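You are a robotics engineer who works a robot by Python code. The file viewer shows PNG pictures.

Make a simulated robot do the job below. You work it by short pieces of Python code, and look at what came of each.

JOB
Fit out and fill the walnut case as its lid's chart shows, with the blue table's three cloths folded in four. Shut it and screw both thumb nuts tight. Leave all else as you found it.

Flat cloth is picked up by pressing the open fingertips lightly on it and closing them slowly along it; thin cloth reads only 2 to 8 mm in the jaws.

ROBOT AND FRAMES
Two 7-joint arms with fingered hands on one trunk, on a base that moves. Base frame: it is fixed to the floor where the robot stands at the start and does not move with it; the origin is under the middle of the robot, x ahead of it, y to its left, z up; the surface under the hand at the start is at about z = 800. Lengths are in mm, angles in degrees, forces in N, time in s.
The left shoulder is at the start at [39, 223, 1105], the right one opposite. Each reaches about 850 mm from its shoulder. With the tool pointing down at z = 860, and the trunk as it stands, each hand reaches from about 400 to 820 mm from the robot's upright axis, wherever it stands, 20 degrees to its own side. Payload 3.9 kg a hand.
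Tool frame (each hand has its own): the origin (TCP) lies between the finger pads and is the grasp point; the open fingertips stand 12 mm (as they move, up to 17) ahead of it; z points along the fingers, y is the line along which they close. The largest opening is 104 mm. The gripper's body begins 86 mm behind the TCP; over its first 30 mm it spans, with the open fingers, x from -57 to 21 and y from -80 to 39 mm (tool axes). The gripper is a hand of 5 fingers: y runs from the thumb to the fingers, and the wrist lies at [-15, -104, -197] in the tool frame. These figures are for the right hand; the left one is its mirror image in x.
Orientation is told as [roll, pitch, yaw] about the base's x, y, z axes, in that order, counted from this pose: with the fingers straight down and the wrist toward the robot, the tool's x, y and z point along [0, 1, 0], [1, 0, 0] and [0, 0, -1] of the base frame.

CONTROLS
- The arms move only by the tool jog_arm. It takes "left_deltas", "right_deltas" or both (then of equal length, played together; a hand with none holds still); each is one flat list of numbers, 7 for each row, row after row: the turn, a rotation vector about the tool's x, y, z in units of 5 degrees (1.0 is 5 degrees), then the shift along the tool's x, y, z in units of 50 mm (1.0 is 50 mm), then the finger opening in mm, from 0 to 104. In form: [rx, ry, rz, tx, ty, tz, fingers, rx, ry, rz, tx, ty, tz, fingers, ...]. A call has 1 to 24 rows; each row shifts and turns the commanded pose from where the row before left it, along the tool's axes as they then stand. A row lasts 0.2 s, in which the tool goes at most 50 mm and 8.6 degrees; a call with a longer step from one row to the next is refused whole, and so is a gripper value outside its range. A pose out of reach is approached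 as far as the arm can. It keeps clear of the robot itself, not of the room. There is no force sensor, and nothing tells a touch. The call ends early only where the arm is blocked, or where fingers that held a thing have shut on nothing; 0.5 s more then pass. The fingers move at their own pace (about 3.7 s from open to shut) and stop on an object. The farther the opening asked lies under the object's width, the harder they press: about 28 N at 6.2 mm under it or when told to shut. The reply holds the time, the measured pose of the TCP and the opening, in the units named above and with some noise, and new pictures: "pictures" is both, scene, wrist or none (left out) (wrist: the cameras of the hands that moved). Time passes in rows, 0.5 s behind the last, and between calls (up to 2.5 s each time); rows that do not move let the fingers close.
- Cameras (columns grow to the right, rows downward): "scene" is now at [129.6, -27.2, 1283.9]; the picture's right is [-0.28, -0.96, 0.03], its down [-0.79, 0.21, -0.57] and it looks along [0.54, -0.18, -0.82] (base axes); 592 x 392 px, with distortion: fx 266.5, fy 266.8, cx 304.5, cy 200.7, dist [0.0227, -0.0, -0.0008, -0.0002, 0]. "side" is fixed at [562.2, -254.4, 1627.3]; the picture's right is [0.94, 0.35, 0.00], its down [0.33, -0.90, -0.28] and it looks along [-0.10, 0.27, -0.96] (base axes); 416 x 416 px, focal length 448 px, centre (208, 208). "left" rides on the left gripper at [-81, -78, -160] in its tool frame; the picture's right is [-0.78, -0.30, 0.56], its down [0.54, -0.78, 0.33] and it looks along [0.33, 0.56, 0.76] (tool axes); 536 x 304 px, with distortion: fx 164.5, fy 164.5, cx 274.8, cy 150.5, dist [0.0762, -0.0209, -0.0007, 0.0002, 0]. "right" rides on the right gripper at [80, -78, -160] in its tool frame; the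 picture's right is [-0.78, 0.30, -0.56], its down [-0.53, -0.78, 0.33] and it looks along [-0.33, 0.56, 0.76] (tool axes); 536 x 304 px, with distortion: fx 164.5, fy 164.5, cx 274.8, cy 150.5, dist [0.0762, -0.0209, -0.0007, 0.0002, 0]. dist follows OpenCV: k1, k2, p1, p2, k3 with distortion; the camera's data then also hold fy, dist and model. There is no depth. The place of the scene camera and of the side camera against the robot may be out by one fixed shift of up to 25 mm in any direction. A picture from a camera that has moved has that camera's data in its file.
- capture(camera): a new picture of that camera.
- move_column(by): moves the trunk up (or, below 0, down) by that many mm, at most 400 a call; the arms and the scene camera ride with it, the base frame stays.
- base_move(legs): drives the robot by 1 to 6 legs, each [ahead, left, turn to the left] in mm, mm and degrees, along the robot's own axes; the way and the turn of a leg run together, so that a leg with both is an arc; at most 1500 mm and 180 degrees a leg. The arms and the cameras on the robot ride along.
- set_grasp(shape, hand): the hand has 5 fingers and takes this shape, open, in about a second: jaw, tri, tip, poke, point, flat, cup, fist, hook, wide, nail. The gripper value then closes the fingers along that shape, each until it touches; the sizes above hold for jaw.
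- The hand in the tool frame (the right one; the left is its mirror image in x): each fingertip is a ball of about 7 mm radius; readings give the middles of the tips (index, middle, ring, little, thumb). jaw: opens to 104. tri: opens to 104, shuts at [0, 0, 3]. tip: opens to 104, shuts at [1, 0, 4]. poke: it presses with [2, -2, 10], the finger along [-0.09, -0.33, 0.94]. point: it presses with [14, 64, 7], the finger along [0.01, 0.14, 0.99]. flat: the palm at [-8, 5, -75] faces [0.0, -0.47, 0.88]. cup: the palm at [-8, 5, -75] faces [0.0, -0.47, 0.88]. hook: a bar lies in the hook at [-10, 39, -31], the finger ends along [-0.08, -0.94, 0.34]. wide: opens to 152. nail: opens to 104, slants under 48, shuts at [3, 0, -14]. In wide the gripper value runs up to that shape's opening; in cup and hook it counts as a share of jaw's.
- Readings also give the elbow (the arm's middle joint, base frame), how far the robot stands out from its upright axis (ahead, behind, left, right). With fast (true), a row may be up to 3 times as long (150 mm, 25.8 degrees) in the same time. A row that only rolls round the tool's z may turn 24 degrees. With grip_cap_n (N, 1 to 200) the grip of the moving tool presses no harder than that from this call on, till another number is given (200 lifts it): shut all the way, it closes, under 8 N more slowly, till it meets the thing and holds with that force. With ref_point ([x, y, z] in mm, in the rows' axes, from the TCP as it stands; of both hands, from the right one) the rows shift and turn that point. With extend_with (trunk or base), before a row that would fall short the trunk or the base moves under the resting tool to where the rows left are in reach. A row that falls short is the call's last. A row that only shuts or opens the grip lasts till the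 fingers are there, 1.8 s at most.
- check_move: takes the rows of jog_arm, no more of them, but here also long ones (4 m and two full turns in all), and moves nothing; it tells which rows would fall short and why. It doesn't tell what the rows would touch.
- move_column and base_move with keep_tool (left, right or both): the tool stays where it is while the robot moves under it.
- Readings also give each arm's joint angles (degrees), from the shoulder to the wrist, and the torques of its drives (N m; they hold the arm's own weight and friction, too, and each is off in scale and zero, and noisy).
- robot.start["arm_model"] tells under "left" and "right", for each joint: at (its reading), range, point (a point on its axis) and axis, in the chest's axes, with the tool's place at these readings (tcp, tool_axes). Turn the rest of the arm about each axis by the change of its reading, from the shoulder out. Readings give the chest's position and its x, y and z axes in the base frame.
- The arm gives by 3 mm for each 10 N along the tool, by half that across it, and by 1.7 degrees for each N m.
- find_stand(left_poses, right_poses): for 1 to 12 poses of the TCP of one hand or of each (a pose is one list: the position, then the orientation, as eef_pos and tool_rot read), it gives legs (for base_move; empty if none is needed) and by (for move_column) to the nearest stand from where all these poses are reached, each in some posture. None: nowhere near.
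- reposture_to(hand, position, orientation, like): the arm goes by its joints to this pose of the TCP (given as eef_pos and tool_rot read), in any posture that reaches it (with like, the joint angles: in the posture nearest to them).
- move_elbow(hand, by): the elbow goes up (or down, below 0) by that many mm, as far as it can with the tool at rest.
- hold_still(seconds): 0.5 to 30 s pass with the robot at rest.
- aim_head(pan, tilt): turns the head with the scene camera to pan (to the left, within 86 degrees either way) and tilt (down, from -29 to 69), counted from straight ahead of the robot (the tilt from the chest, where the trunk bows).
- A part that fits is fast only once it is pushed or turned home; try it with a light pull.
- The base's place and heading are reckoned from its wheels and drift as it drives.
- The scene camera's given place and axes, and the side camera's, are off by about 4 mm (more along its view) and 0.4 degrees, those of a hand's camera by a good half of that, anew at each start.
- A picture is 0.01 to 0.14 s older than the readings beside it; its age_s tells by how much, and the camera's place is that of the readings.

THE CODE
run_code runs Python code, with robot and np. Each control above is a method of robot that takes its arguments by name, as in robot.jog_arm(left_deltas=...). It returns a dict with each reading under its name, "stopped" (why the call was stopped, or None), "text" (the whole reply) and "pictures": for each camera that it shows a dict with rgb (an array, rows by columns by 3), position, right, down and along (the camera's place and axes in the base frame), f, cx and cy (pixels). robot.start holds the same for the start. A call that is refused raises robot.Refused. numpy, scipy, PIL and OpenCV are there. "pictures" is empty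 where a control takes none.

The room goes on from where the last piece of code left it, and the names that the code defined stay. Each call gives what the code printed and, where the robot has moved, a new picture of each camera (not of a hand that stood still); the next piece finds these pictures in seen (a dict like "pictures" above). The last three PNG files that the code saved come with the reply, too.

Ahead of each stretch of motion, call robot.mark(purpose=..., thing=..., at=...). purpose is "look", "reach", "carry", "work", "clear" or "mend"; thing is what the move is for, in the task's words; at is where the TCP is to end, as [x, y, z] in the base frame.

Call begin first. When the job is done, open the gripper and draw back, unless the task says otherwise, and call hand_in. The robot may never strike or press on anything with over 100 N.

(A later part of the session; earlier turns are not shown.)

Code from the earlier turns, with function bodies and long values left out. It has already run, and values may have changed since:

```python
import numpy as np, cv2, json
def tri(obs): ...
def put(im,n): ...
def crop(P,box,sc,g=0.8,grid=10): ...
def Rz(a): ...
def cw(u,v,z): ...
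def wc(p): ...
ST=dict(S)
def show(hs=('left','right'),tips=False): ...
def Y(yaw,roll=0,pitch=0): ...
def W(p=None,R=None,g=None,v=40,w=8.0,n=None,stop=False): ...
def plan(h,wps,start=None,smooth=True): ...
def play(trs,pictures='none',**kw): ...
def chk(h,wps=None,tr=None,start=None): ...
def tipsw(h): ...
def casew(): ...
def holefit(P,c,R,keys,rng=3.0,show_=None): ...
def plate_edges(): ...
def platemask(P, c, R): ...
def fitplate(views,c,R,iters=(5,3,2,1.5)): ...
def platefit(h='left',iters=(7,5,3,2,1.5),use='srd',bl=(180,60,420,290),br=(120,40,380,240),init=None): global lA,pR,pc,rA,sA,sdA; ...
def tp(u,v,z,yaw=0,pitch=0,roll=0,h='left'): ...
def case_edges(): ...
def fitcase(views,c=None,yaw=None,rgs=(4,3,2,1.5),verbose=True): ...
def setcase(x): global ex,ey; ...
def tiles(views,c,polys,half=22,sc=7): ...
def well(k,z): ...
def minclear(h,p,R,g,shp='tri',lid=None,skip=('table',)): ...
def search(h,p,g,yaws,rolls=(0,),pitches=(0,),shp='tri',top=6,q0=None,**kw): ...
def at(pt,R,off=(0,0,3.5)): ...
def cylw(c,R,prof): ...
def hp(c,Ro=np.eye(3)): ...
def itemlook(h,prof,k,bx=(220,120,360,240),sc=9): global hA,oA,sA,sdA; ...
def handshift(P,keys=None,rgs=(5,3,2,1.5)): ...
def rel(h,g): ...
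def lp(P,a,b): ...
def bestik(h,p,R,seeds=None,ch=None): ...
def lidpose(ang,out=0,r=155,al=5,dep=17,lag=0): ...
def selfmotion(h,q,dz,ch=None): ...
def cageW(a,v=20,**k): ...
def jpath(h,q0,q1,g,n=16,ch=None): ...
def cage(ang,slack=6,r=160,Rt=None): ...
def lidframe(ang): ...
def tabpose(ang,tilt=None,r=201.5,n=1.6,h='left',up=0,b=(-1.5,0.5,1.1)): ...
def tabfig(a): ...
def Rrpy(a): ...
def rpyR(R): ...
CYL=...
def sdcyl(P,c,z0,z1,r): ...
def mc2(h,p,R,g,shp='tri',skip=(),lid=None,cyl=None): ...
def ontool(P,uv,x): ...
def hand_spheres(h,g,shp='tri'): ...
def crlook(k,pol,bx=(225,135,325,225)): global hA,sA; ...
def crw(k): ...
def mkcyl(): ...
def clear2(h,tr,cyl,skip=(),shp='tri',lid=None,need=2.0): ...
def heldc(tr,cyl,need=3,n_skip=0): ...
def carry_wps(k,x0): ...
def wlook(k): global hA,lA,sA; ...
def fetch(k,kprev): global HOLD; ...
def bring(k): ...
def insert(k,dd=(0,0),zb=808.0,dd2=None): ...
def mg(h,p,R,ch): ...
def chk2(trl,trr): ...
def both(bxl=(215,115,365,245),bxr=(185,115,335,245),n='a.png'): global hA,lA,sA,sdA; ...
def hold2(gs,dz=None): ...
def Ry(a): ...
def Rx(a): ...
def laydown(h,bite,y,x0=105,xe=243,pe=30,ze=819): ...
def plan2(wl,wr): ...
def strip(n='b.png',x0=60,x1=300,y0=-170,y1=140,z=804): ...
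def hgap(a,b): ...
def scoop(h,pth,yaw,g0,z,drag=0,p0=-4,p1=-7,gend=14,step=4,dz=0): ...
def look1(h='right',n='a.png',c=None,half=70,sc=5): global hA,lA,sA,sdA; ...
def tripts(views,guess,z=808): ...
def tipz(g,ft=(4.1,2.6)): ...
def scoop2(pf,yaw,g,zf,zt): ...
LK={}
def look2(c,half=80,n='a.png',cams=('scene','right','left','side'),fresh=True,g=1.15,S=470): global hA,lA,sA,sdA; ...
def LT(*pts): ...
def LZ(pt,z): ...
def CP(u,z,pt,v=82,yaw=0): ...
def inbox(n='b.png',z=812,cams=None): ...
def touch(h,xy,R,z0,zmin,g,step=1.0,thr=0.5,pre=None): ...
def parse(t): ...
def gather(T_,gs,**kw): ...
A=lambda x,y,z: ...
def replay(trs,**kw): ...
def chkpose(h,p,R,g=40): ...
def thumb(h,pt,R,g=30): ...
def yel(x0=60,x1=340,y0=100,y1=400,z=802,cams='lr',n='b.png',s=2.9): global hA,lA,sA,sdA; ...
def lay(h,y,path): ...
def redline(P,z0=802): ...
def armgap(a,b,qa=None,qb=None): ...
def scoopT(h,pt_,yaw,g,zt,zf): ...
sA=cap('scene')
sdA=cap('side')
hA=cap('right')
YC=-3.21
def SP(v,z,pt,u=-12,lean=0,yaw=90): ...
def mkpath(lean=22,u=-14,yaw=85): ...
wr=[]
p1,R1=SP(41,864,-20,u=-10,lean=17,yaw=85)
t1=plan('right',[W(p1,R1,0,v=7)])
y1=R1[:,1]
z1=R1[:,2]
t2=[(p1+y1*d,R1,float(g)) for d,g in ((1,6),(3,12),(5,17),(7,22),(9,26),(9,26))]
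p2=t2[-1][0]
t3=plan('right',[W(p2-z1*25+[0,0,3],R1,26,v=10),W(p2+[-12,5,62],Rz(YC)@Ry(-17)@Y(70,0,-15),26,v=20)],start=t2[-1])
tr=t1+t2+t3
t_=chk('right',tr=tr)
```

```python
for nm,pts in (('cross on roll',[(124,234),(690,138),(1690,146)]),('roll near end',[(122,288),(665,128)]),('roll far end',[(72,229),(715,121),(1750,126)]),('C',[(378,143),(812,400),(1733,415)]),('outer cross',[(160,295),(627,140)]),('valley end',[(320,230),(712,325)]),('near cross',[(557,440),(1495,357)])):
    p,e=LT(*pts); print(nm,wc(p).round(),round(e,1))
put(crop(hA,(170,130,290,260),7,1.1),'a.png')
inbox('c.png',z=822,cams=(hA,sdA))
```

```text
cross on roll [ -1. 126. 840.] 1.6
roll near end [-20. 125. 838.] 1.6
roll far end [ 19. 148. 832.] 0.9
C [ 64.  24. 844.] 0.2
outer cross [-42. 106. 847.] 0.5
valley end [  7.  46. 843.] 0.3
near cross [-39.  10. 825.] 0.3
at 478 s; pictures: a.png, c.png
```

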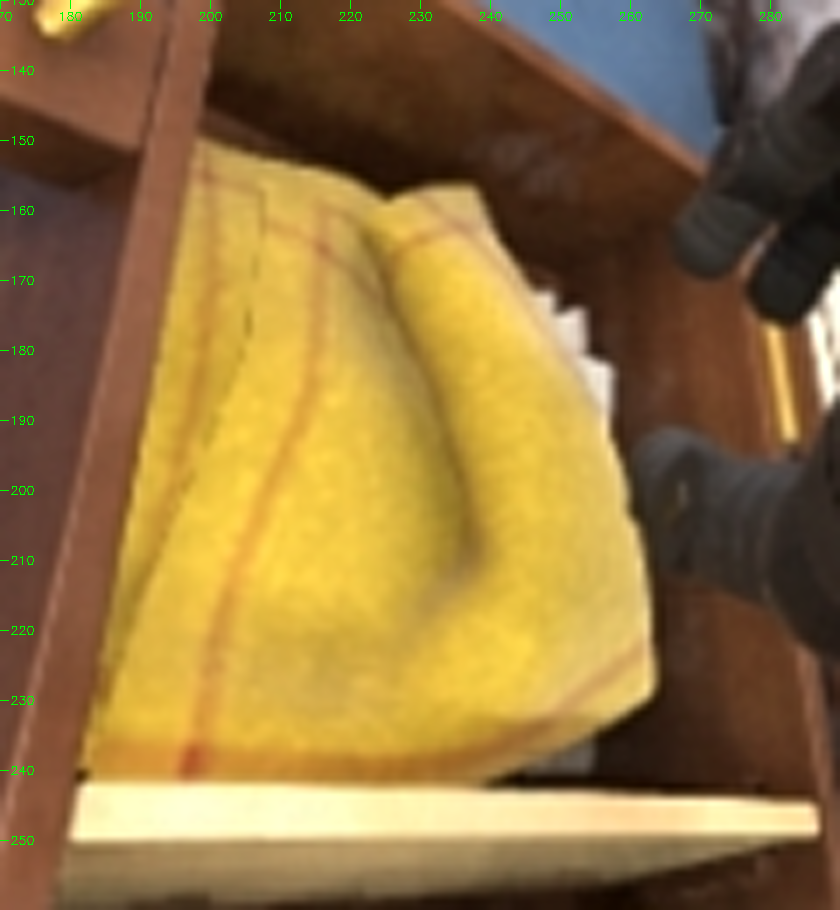

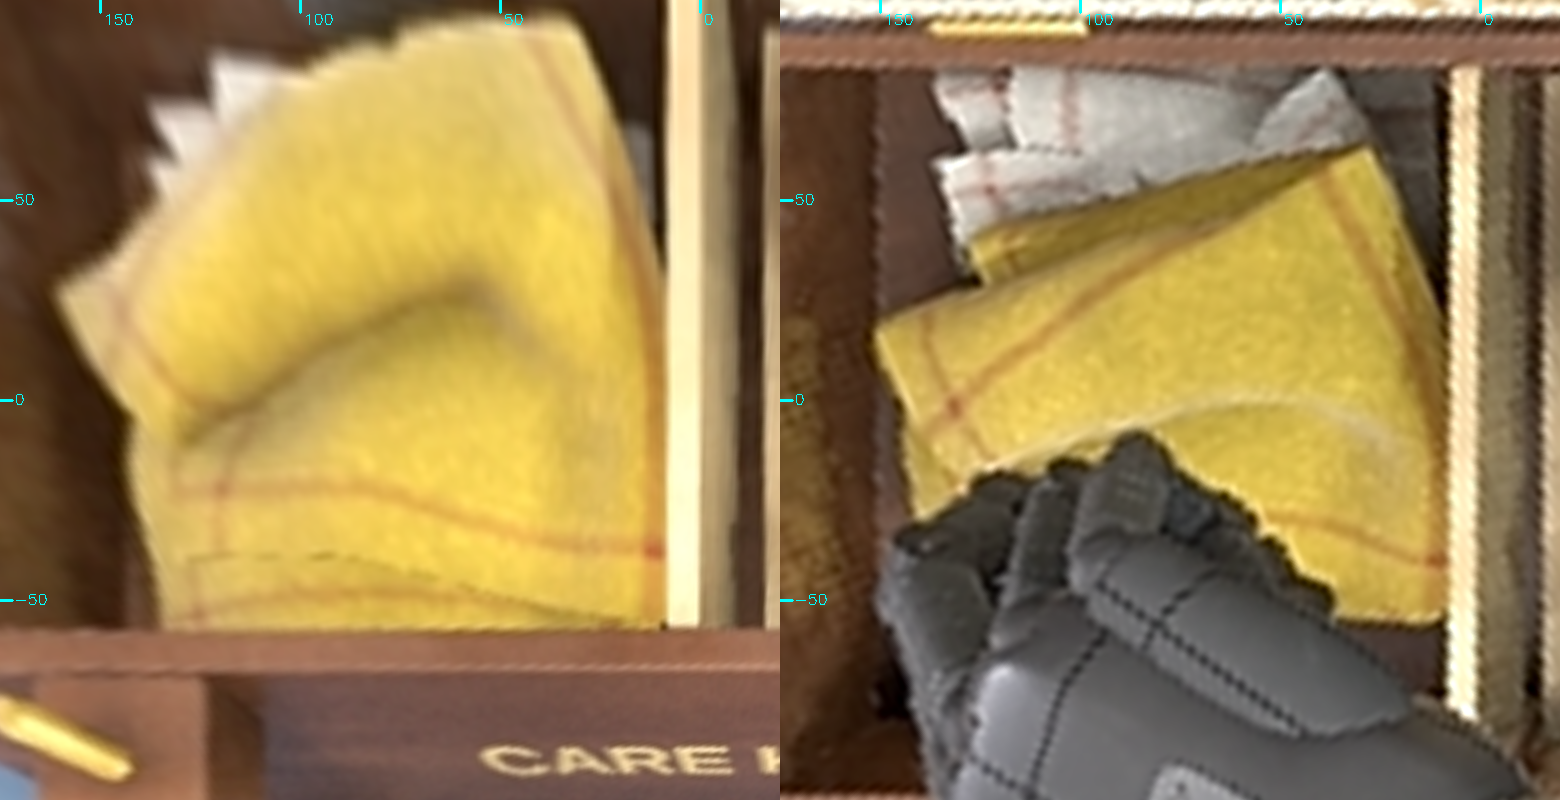

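```python
hB=hA
RP=Rz(YC)@Ry(-25)@Y(72,0,-18)
def TP(u,v,z,R=RP,g=12): return thumb('right',cw(u,v,z),R,g)
t_all=plan('right',[W(TP(-36,98,885),RP,12,v=25),W(TP(-34,101,857),RP,12,v=12,stop=True),W(TP(-32,103,834),RP,12,v=8),W(TP(45,110,840),RP,12,v=10)])
print(chk('right',tr=t_all)[:80]); clear2('right',t_all,CYL,need=3)
tr=plan('right',[W(TP(-36,98,885),RP,12,v=25),W(TP(-34,101,857),RP,12,v=12,stop=True)])
robot.mark(purpose='reach',thing='yellow cloth: flap that rolled inward',at=[float(x) for x in TP(-32,103,834).round()])
r=play({'right':tr}); show('right'); print([wc(t).round(1) for t in tipsw('right')[[0,1,4]]])
look2(cw(-10,100,835),half=70)
```

```text
every row is in reach
right fingertips at the last pose, as now bent (base frame
{'studL': (8.4, 'thumb', 10.5), 'front': (7.7, 'thumb', 10.5), 'lwall': (4.8, 'finger', 19.5)}
right t 479.4 [417.2, 3.8, 865.3] [-26.0, -23.8, 78.2] gap 11.0 | cmd [417.6   4.2 864.9] [-26.1 -23.8  78.3] 12.0 | q [67.3, 19.8, -58.5, 67.4, 85.4, -35.9, -57.2] elbow [60.0, -320.0, 966.0]
[array([-37.4, 127.5, 863. ]), array([-22.3, 121.7, 869.9]), array([-33.9, 102.2, 857.8])]
at 479 s; pictures: scene, right, side, a.png
```

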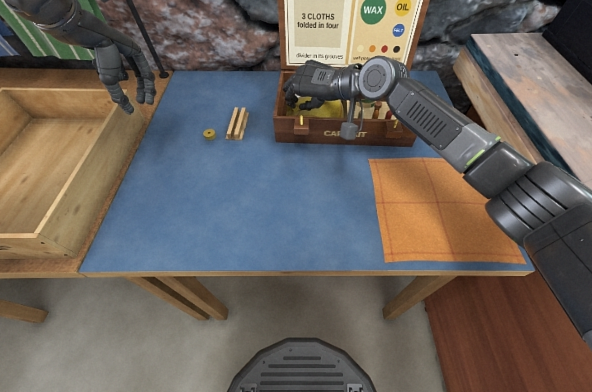

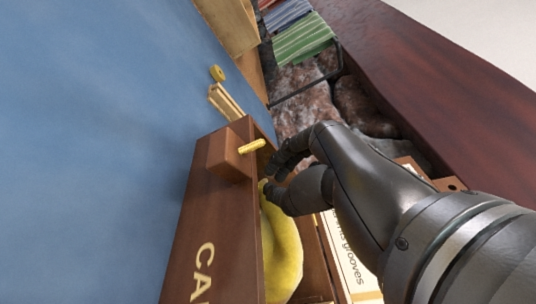

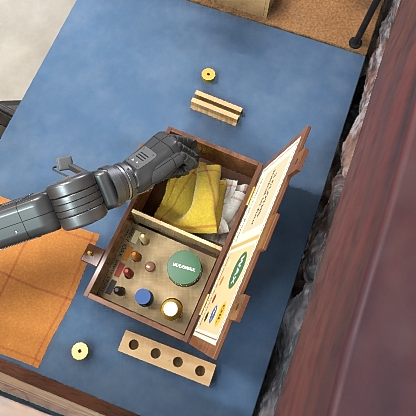

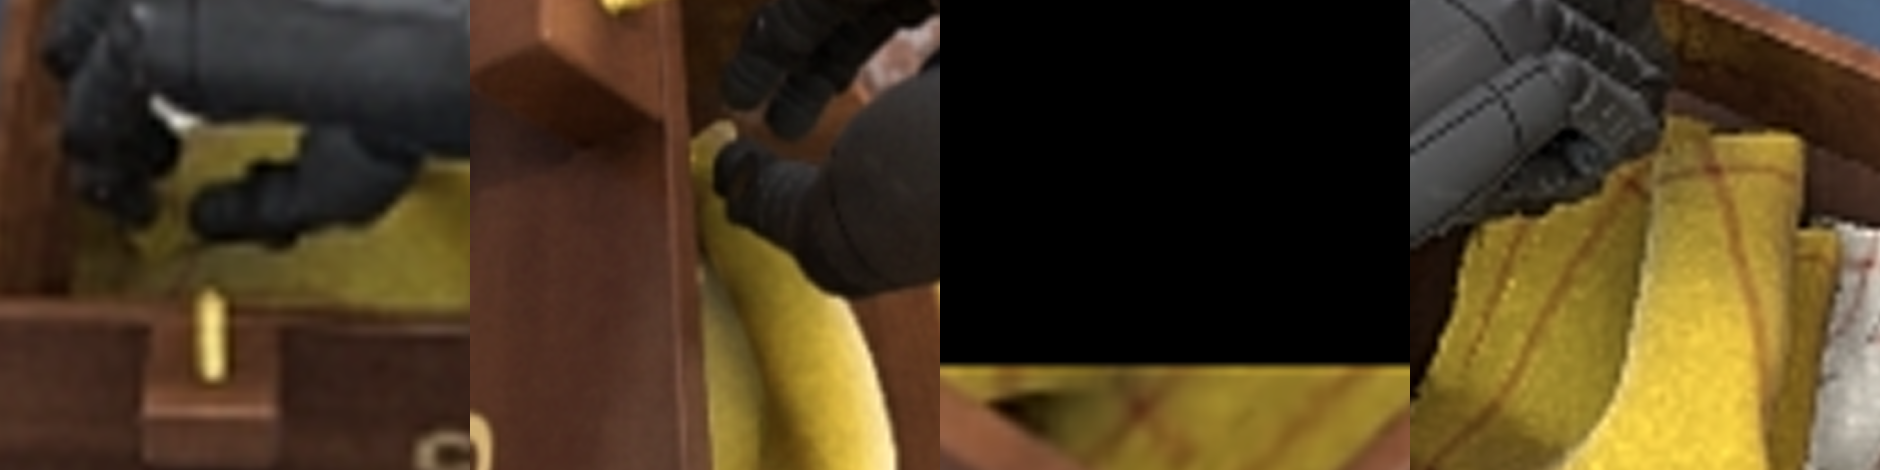

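```python
def LP(pt):
    x,y=pt; i=int(x//LK['S']); P,M=LK[i]; return (P,M@np.array([x-i*LK['S'],y,1.])+0.5)
p,e=tri([(hB,np.array([215.7,164.9])),LP((1632,182))]); print('outer cross',wc(p).round(1),e)
cb=np.array([(215.7,164.9),(215.4,175),(214.3,186),(211,195),(206,203),(202,213),(199.5,225),(197,238)]); cb=np.vstack([np.linspace(a,b,12) for a,b in zip(cb[:-1],cb[1:])])
for q in ((1600,222),(1565,270),(1535,320),(1505,375),(1465,425)):
    best=min((tri([(hB,c),LP(q)]) for c in cb),key=lambda o:o[1]); print(q,wc(best[0]).round(1),round(best[1],2))
p,e=tri([(hB,np.array([234,162.5])),LP((1715,170))]); print('roll cross',wc(p).round(1),e)
```

```text
outer cross [-23.2 119.3 822.2] 0.7368695279602093
(1600, 222) [-25.4 101.1 826.4] 0.05
(1565, 270) [-28.   82.1 830. ] 0.03
(1535, 320) [-30.2  65.3 827.7] 0.09
(1505, 375) [-32.8  48.6 819.3] 0.1
(1465, 425) [-36.8  29.5 821.1] 0.12
roll cross [  0.8 126.6 839.1] 0.6405832953845163
at 479 s; pictures: none, as the robot has not moved
```

```python
tr=plan('right',[W(TP(-31,103,833.5),RP,12,v=8,stop=True),W(TP(0,105,833.5),RP,12,v=8),W(TP(36,107,837),RP,12,v=8)])
clear2('right',tr,CYL,need=3)
robot.mark(purpose='work',thing='yellow cloth: push the flap flat',at=[float(x) for x in tr[-1][0].round()])
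r=play({'right':tr}); show('right'); print([wc(t).round(1) for t in tipsw('right')[[0,1,4]]])
look2(cw(10,90,835),half=85); inbox('c.png',z=830,cams=(sdA,sA))
```

```text
{'studL': (6.6, 'thumb', 4.5), 'front': (5.1, 'thumb', 4.5), 'lwall': (7.5, 'finger', 14.5)}
right t 483.0 [488.3, 5.7, 845.0] [-26.0, -23.8, 78.1] gap 11.1 | cmd [487.8   6.3 844.9] [-26.1 -23.8  78.3] 12.0 | q [73.9, 3.3, -48.8, 29.5, 100.1, -42.3, -89.6] elbow [89.0, -229.0, 996.0]
[array([ 33.3, 133.5, 842.7]), array([ 47.4, 128.2, 850.3]), array([ 36.6, 106.4, 836.8])]
at 483 s; pictures: scene, right, side, a.png, c.png
```

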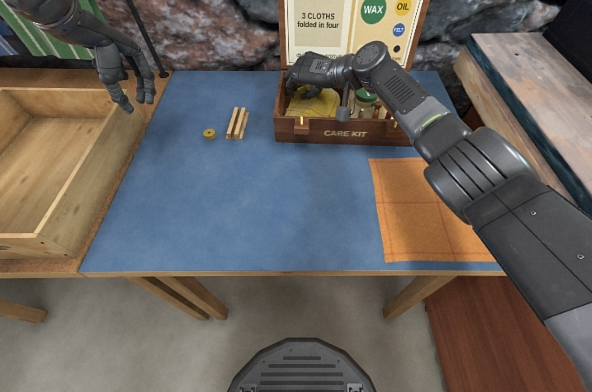

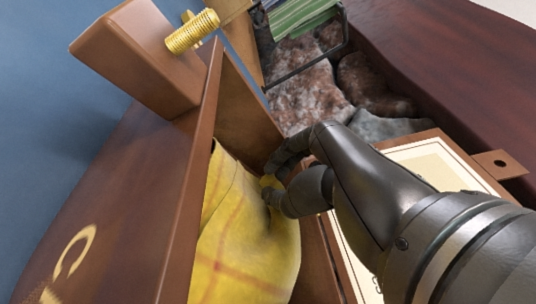

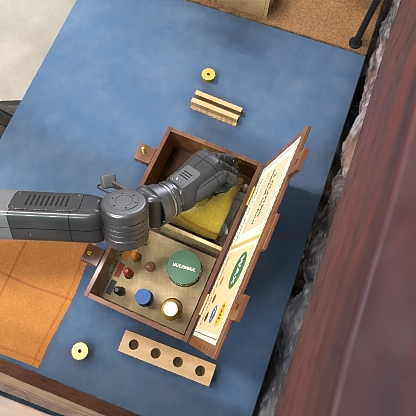

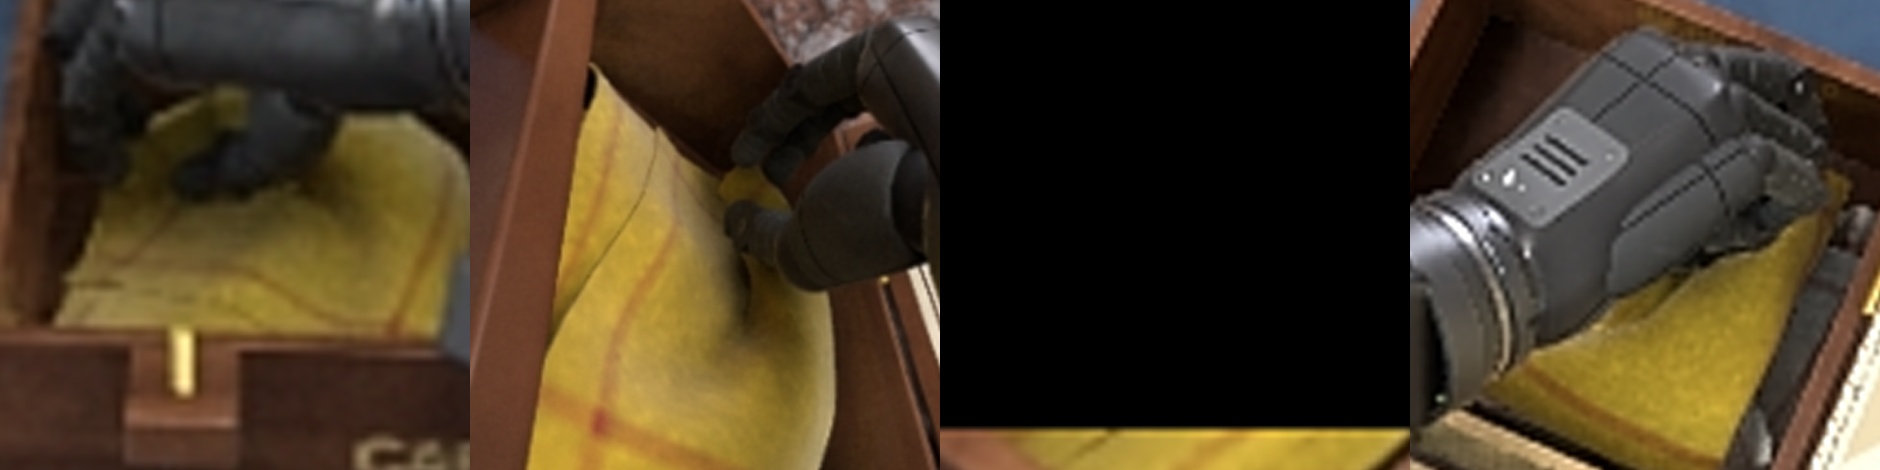

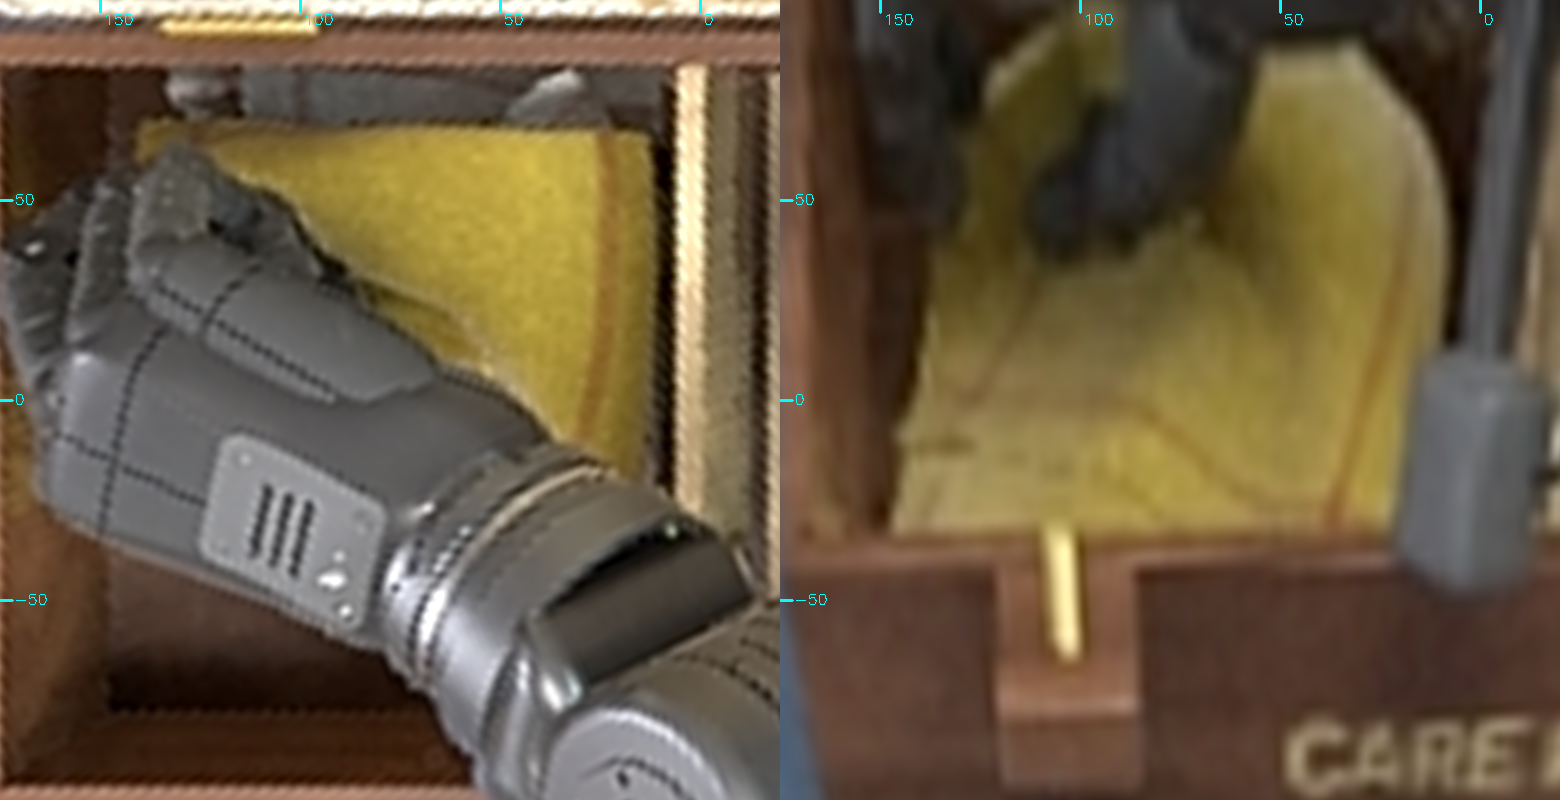

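```python
RQ=Rz(YC)@Ry(-15)@Y(66,0,-16)
t_all=plan('right',[W(TP(30,107,845),RP,12,v=8),W(TP(2,106,843,RQ),RQ,12,v=12,stop=True),W(TP(0,106,829,RQ),RQ,12,v=6),W(TP(-32,108,825,RQ),RQ,12,v=6)])
print(chk('right',tr=t_all)[:80]); clear2('right',t_all,CYL,need=3)
tr=plan('right',[W(TP(30,107,845),RP,12,v=8),W(TP(2,106,843,RQ),RQ,12,v=12,stop=True)])
robot.mark(purpose='work',thing='yellow cloth: draw the top layer even',at=[float(x) for x in t_all[-1][0].round()])
r=play({'right':tr}); show('right'); print([wc(t).round(1) for t in tipsw('right')[[0,1,4]]])
look2(cw(10,90,835),half=85); inbox('c.png',z=828,cams=(sdA,sA))
```

```text
every row is in reach
right fingertips at the last pose, as now bent (base frame
{'lwall': (4.4, 'finger', 14.5), 'studL': (6.9, 'thumb', 14.5), 'front': (8.5, 'thumb', 14.5)}
right t 484.5 [456.7, 5.8, 851.6] [-14.8, -21.5, 67.5] gap 11.1 | cmd [456.5   6.8 850.6] [-14.7 -21.6  67.6] 12.0 | q [73.7, 11.0, -59.7, 47.0, 91.2, -40.0, -56.5] elbow [84.0, -270.0, 993.0]
[array([  3.1, 132.2, 849.9]), array([ 17.7, 125.3, 854.8]), array([  2.3, 105. , 843.7])]
at 485 s; pictures: scene, right, side, a.png, c.png
```

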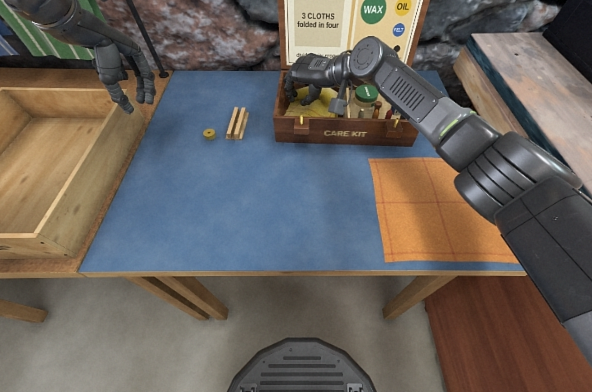

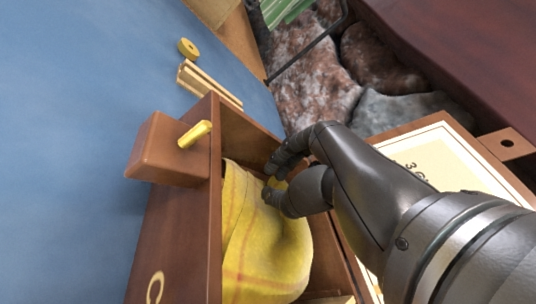

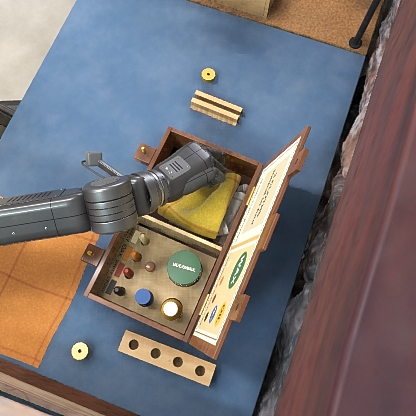

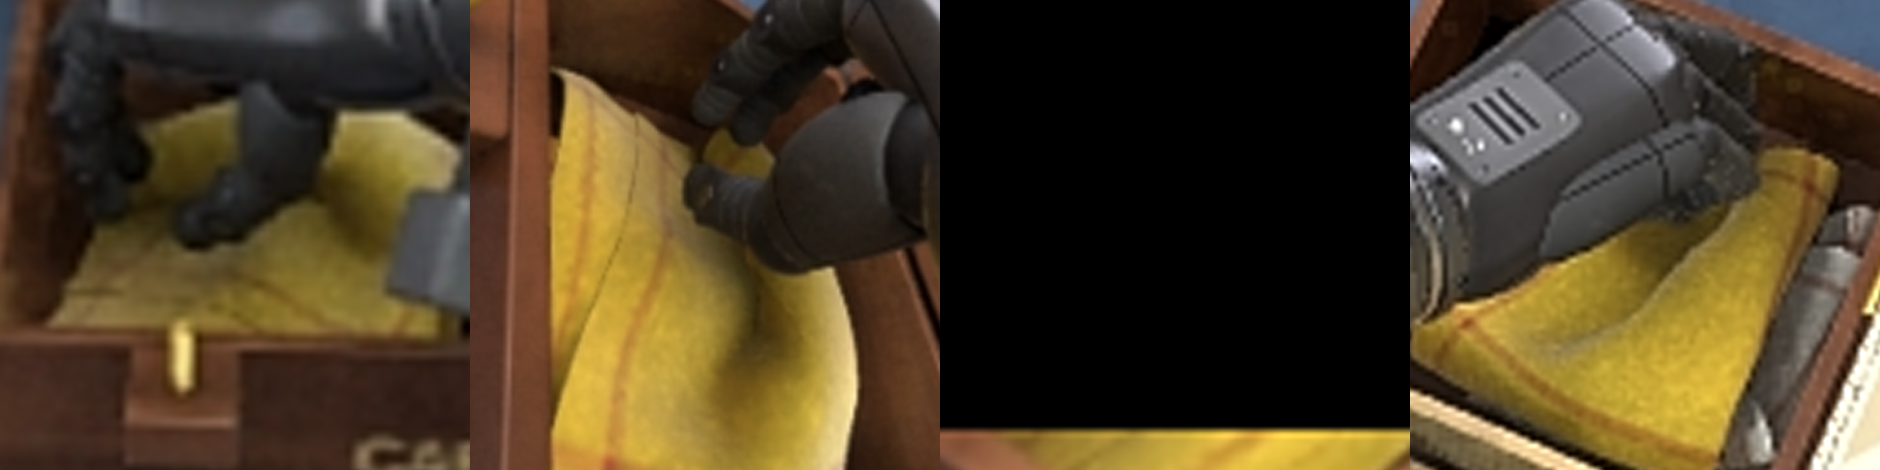

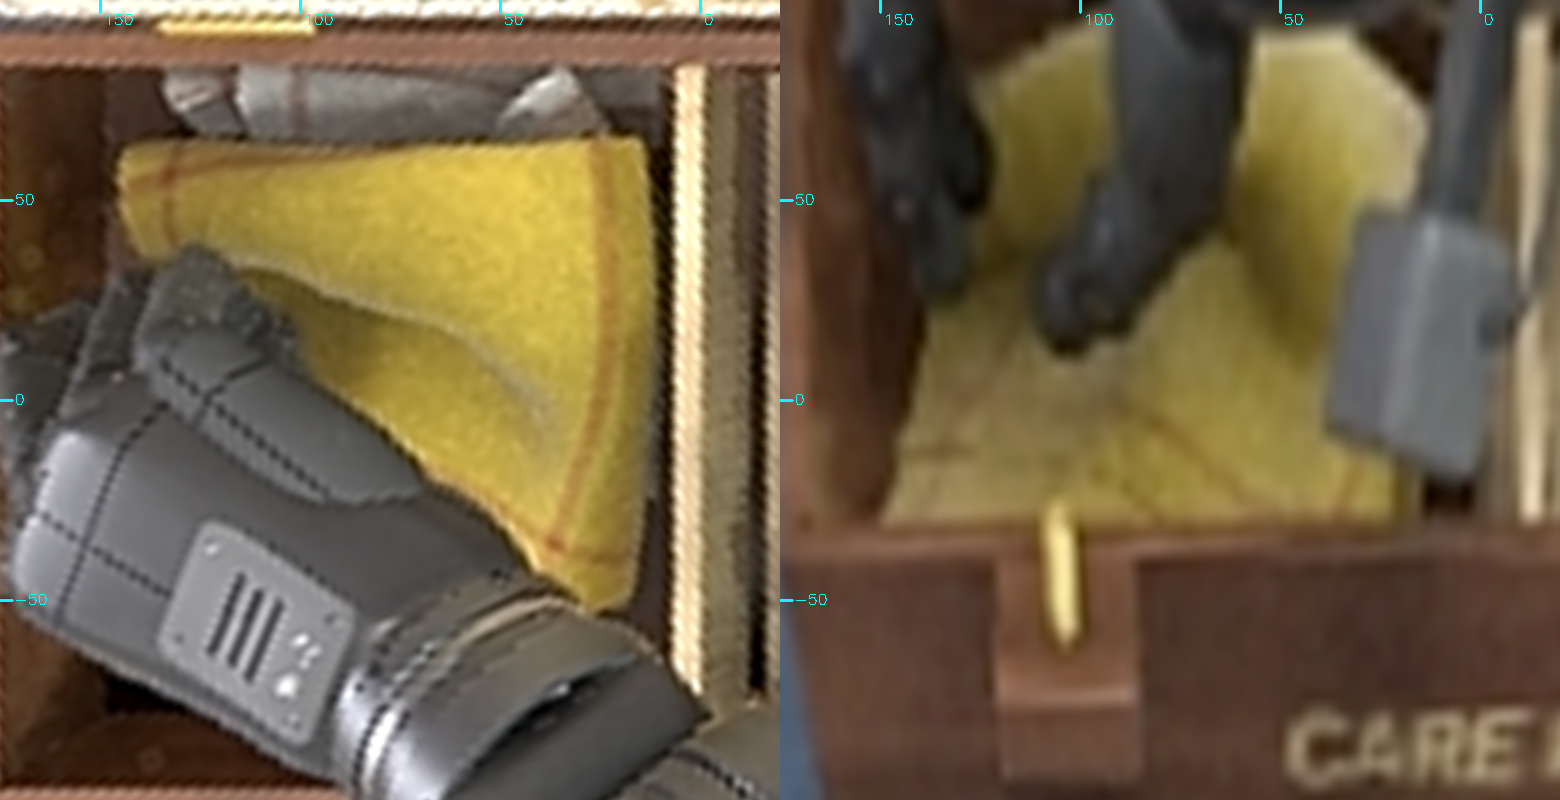

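```python
tr=plan('right',[W(TP(-1,105,828.5,RQ),RQ,12,v=6,stop=True),W(TP(-29,107,824.5,RQ),RQ,12,v=6)]); clear2('right',tr,CYL,need=3)
r=play({'right':tr}); show('right'); print([wc(t).round(1) for t in tipsw('right')[[0,1,4]]])
look2(cw(0,90,835),half=85); inbox('c.png',z=828,cams=(sdA,sA))
```

```text
{'lwall': (5.4, 'finger', 10.5), 'studL': (9.5, 'thumb', 10.5), 'front': (10.7, 'thumb', 10.5)}
right t 487.1 [425.7, 8.7, 832.3] [-14.9, -21.5, 67.6] gap 11.1 | cmd [425.6   9.5 832.1] [-14.7 -21.6  67.6] 12.0 | q [69.5, 16.0, -62.2, 58.9, 85.2, -36.7, -47.3] elbow [70.0, -298.0, 973.0]
[array([-28. , 133.3, 830.6]), array([-13.5, 126.5, 835.5]), array([-28.8, 106.1, 824.4])]
at 487 s; pictures: scene, right, side, a.png, c.png
```

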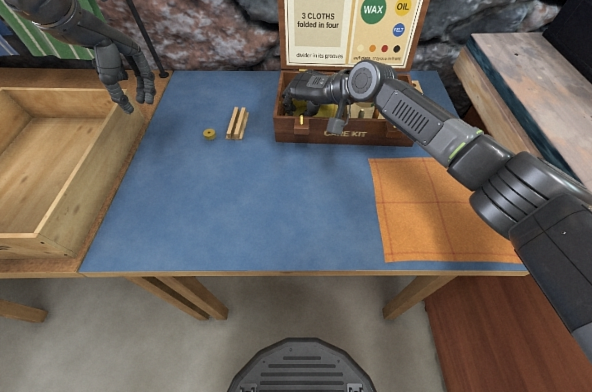

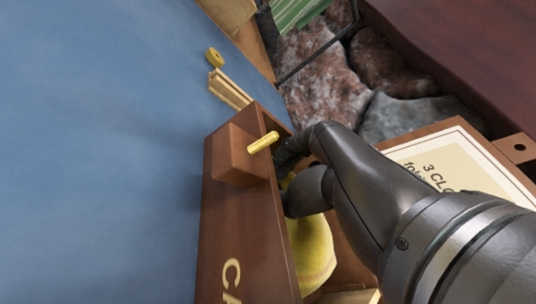

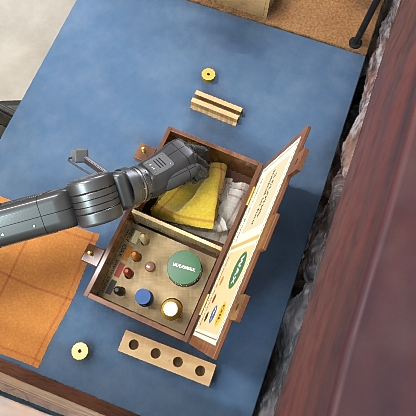

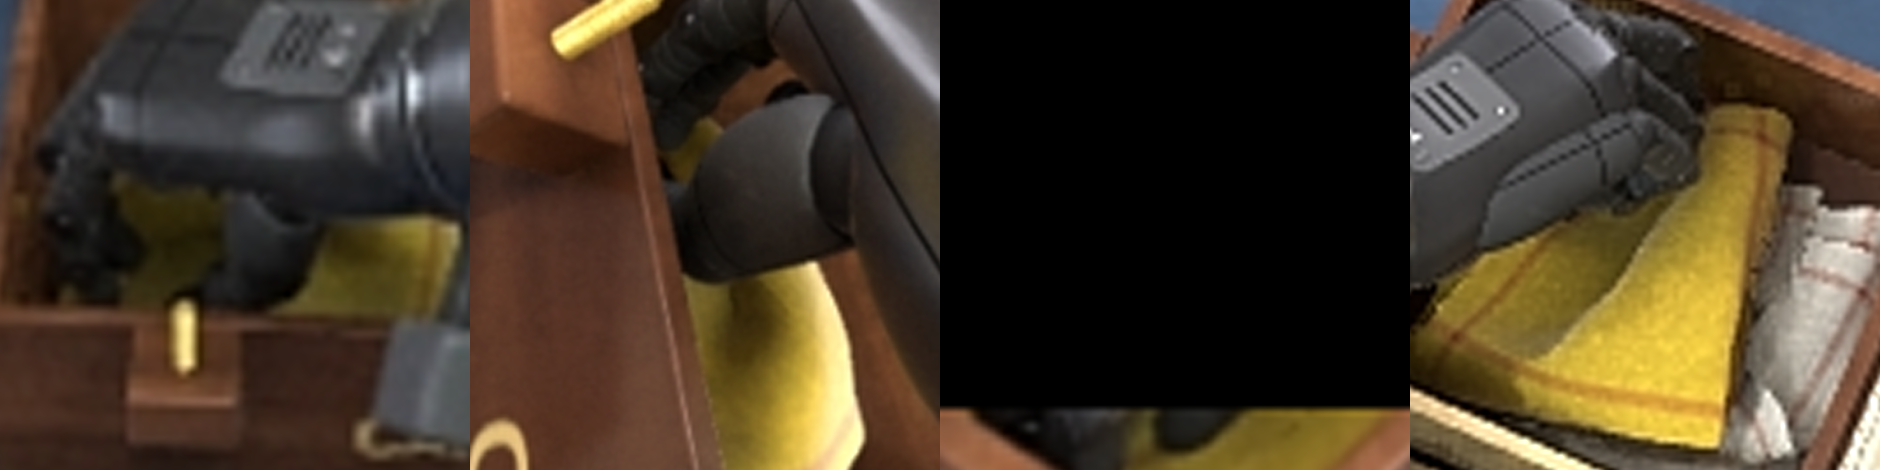

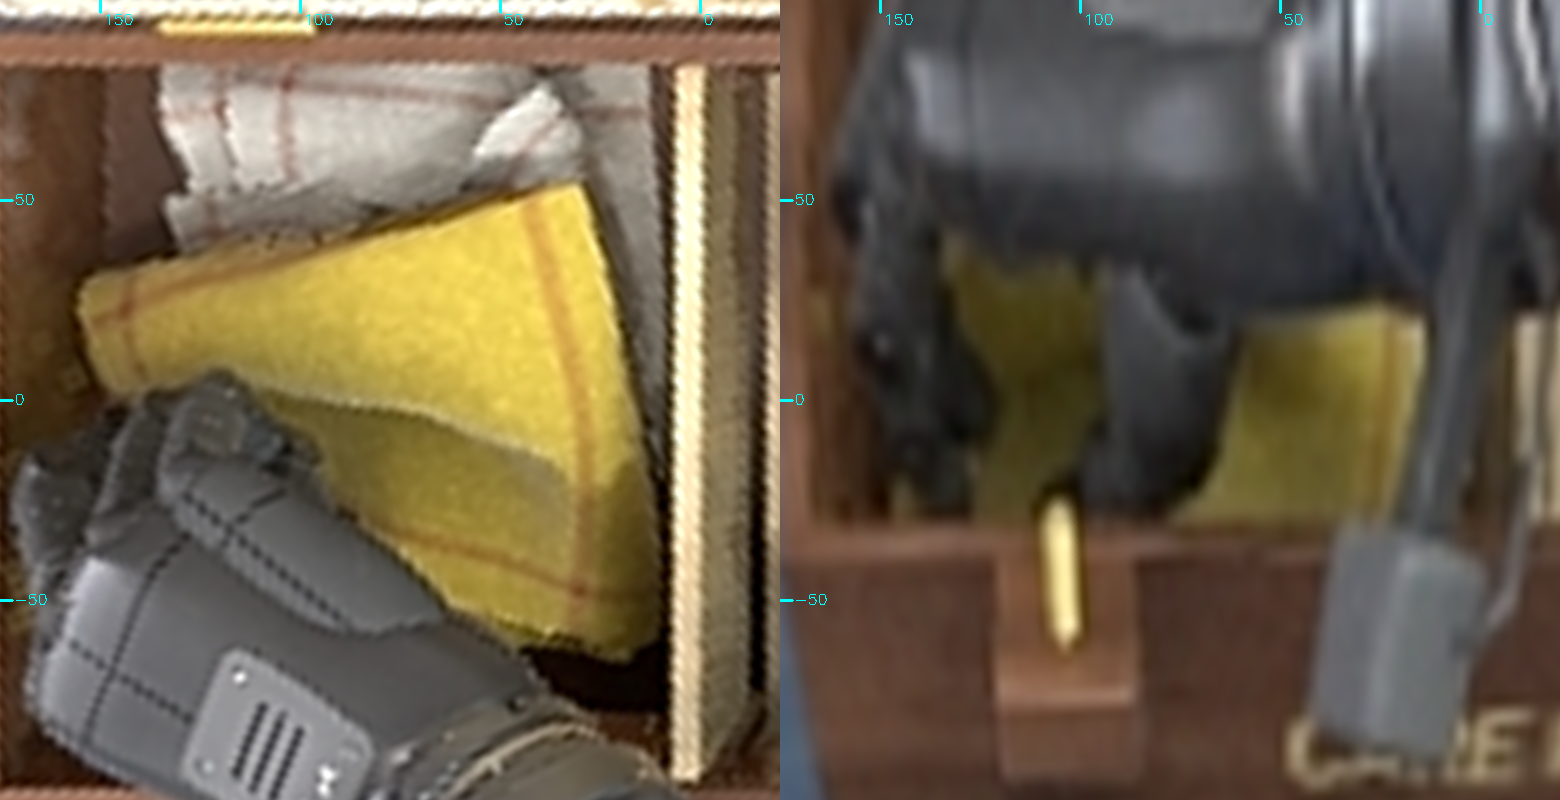

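```python
RU=Rz(YC)@Ry(-10)@Y(35,0,-8)
tr=plan('right',[W(TP(-26,105,850,RQ),RQ,12,v=10),W(TP(-26,85,900,RQ),RQ,16,v=22),W(cw(-50,20,955),RU,24,v=30)]); clear2('right',tr,CYL,need=3)
robot.mark(purpose='clear',thing='yellow cloth',at=[float(x) for x in tr[-1][0].round()])
r=play({'right':tr}); show('right')
look2(cw(-10,90,830),half=95); inbox('c.png',z=825,cams=(sdA,hA))
```

```text
{'lwall': (5.5, 'finger', 0.0), 'studL': (10.4, 'thumb', 0.0), 'front': (11.8, 'thumb', 0.0)}
right t 489.9 [396.4, -88.9, 956.3] [-5.9, -16.4, 32.7] gap 22.1 | cmd [395.9 -87.4 955. ] [ -6.  -16.1  33. ] 24.0 | q [80.9, 32.0, -65.0, 87.4, 53.3, -56.7, 20.5] elbow [59.0, -383.0, 1040.0]
at 490 s; pictures: scene, right, side, a.png, c.png
```

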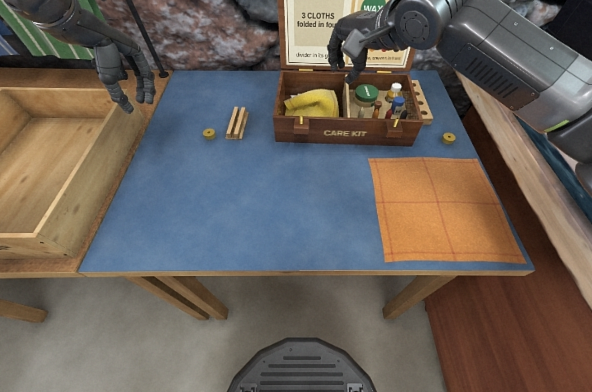

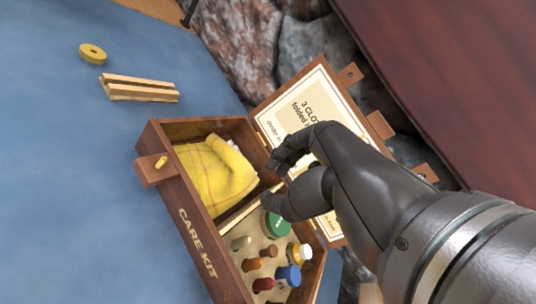

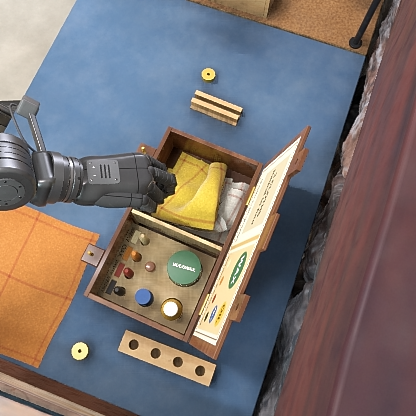

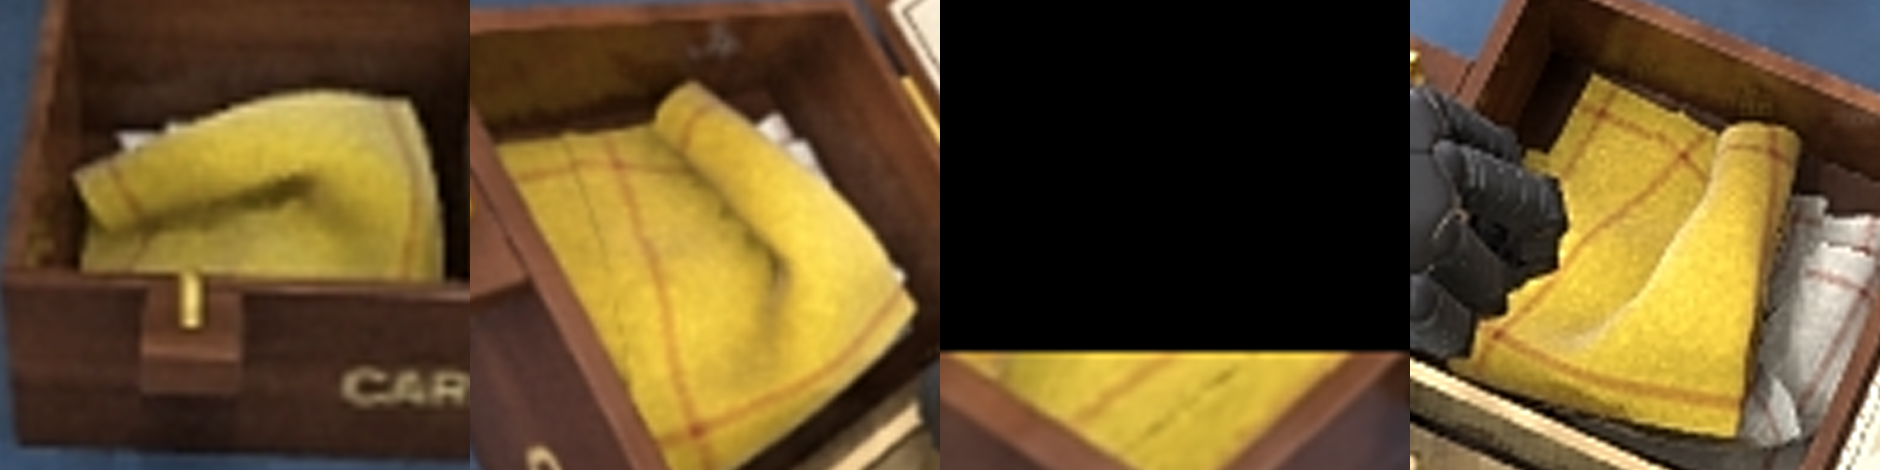

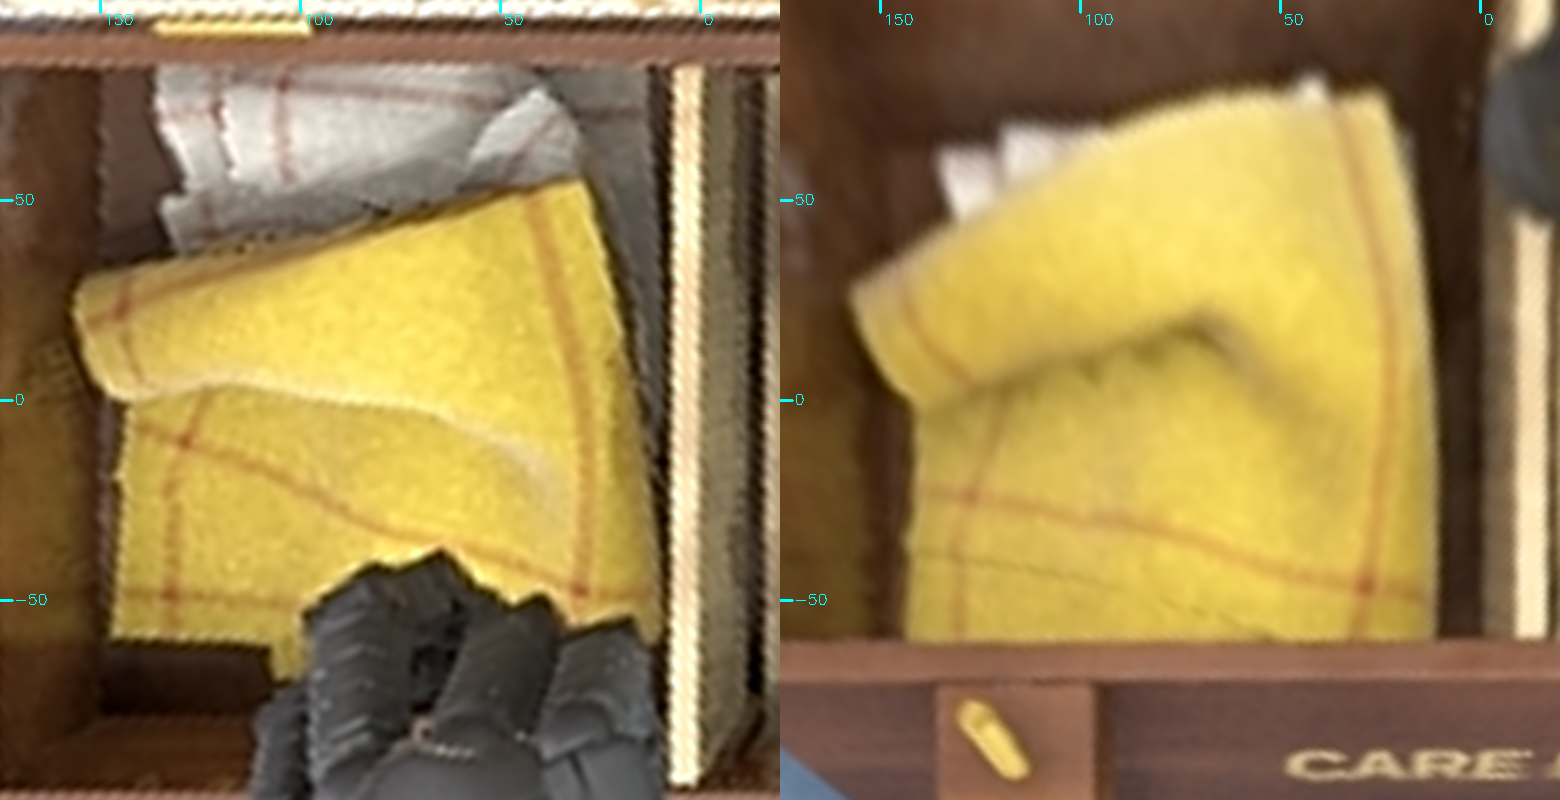

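```python
for nm,pts in (('outer cross',[(620,166),(1688,157)]),('outer corner',[(566,135),(1690,115)]),('roll cross',[(700,112),(1778,150)]),('roll far end',[(693,81),(1798,137),(76,178)]),('C',[(915,305),(1733,435),(405,100)]),('near cross',[(697,432),(1498,334)])):
    p,e=LT(*pts); print(nm,wc(p).round(),round(e,1))
for nm,pt,z in (('inner corner',(1593,73),812),('inner cross',(1600,107),812),('bottom corner',(1530,150),809),('bottom hem at inner edge',(1550,158),809)): print(nm,wc(LZ(pt,z)).round())
put(np.hstack([crop(sdA,(150,140,255,245),8,1.15),cv2.resize(crop(hA,(160,115,275,230),8,1.15),(840,840))]),'a.png')
```

```text
outer cross [-11. 134. 808.] 0.4
outer corner [-19. 155. 800.] 0.3
roll cross [ 24. 145. 823.] 0.9
roll far end [ 29. 156. 824.] 0.7
C [ 56.  26. 844.] 0.3
near cross [-47.  29. 827.] 0.5
inner corner [-62. 152. 812.]
inner cross [-53. 139. 812.]
bottom corner [-72. 111. 809.]
bottom hem at inner edge [-63. 111. 809.]
at 490 s; pictures: a.png
```

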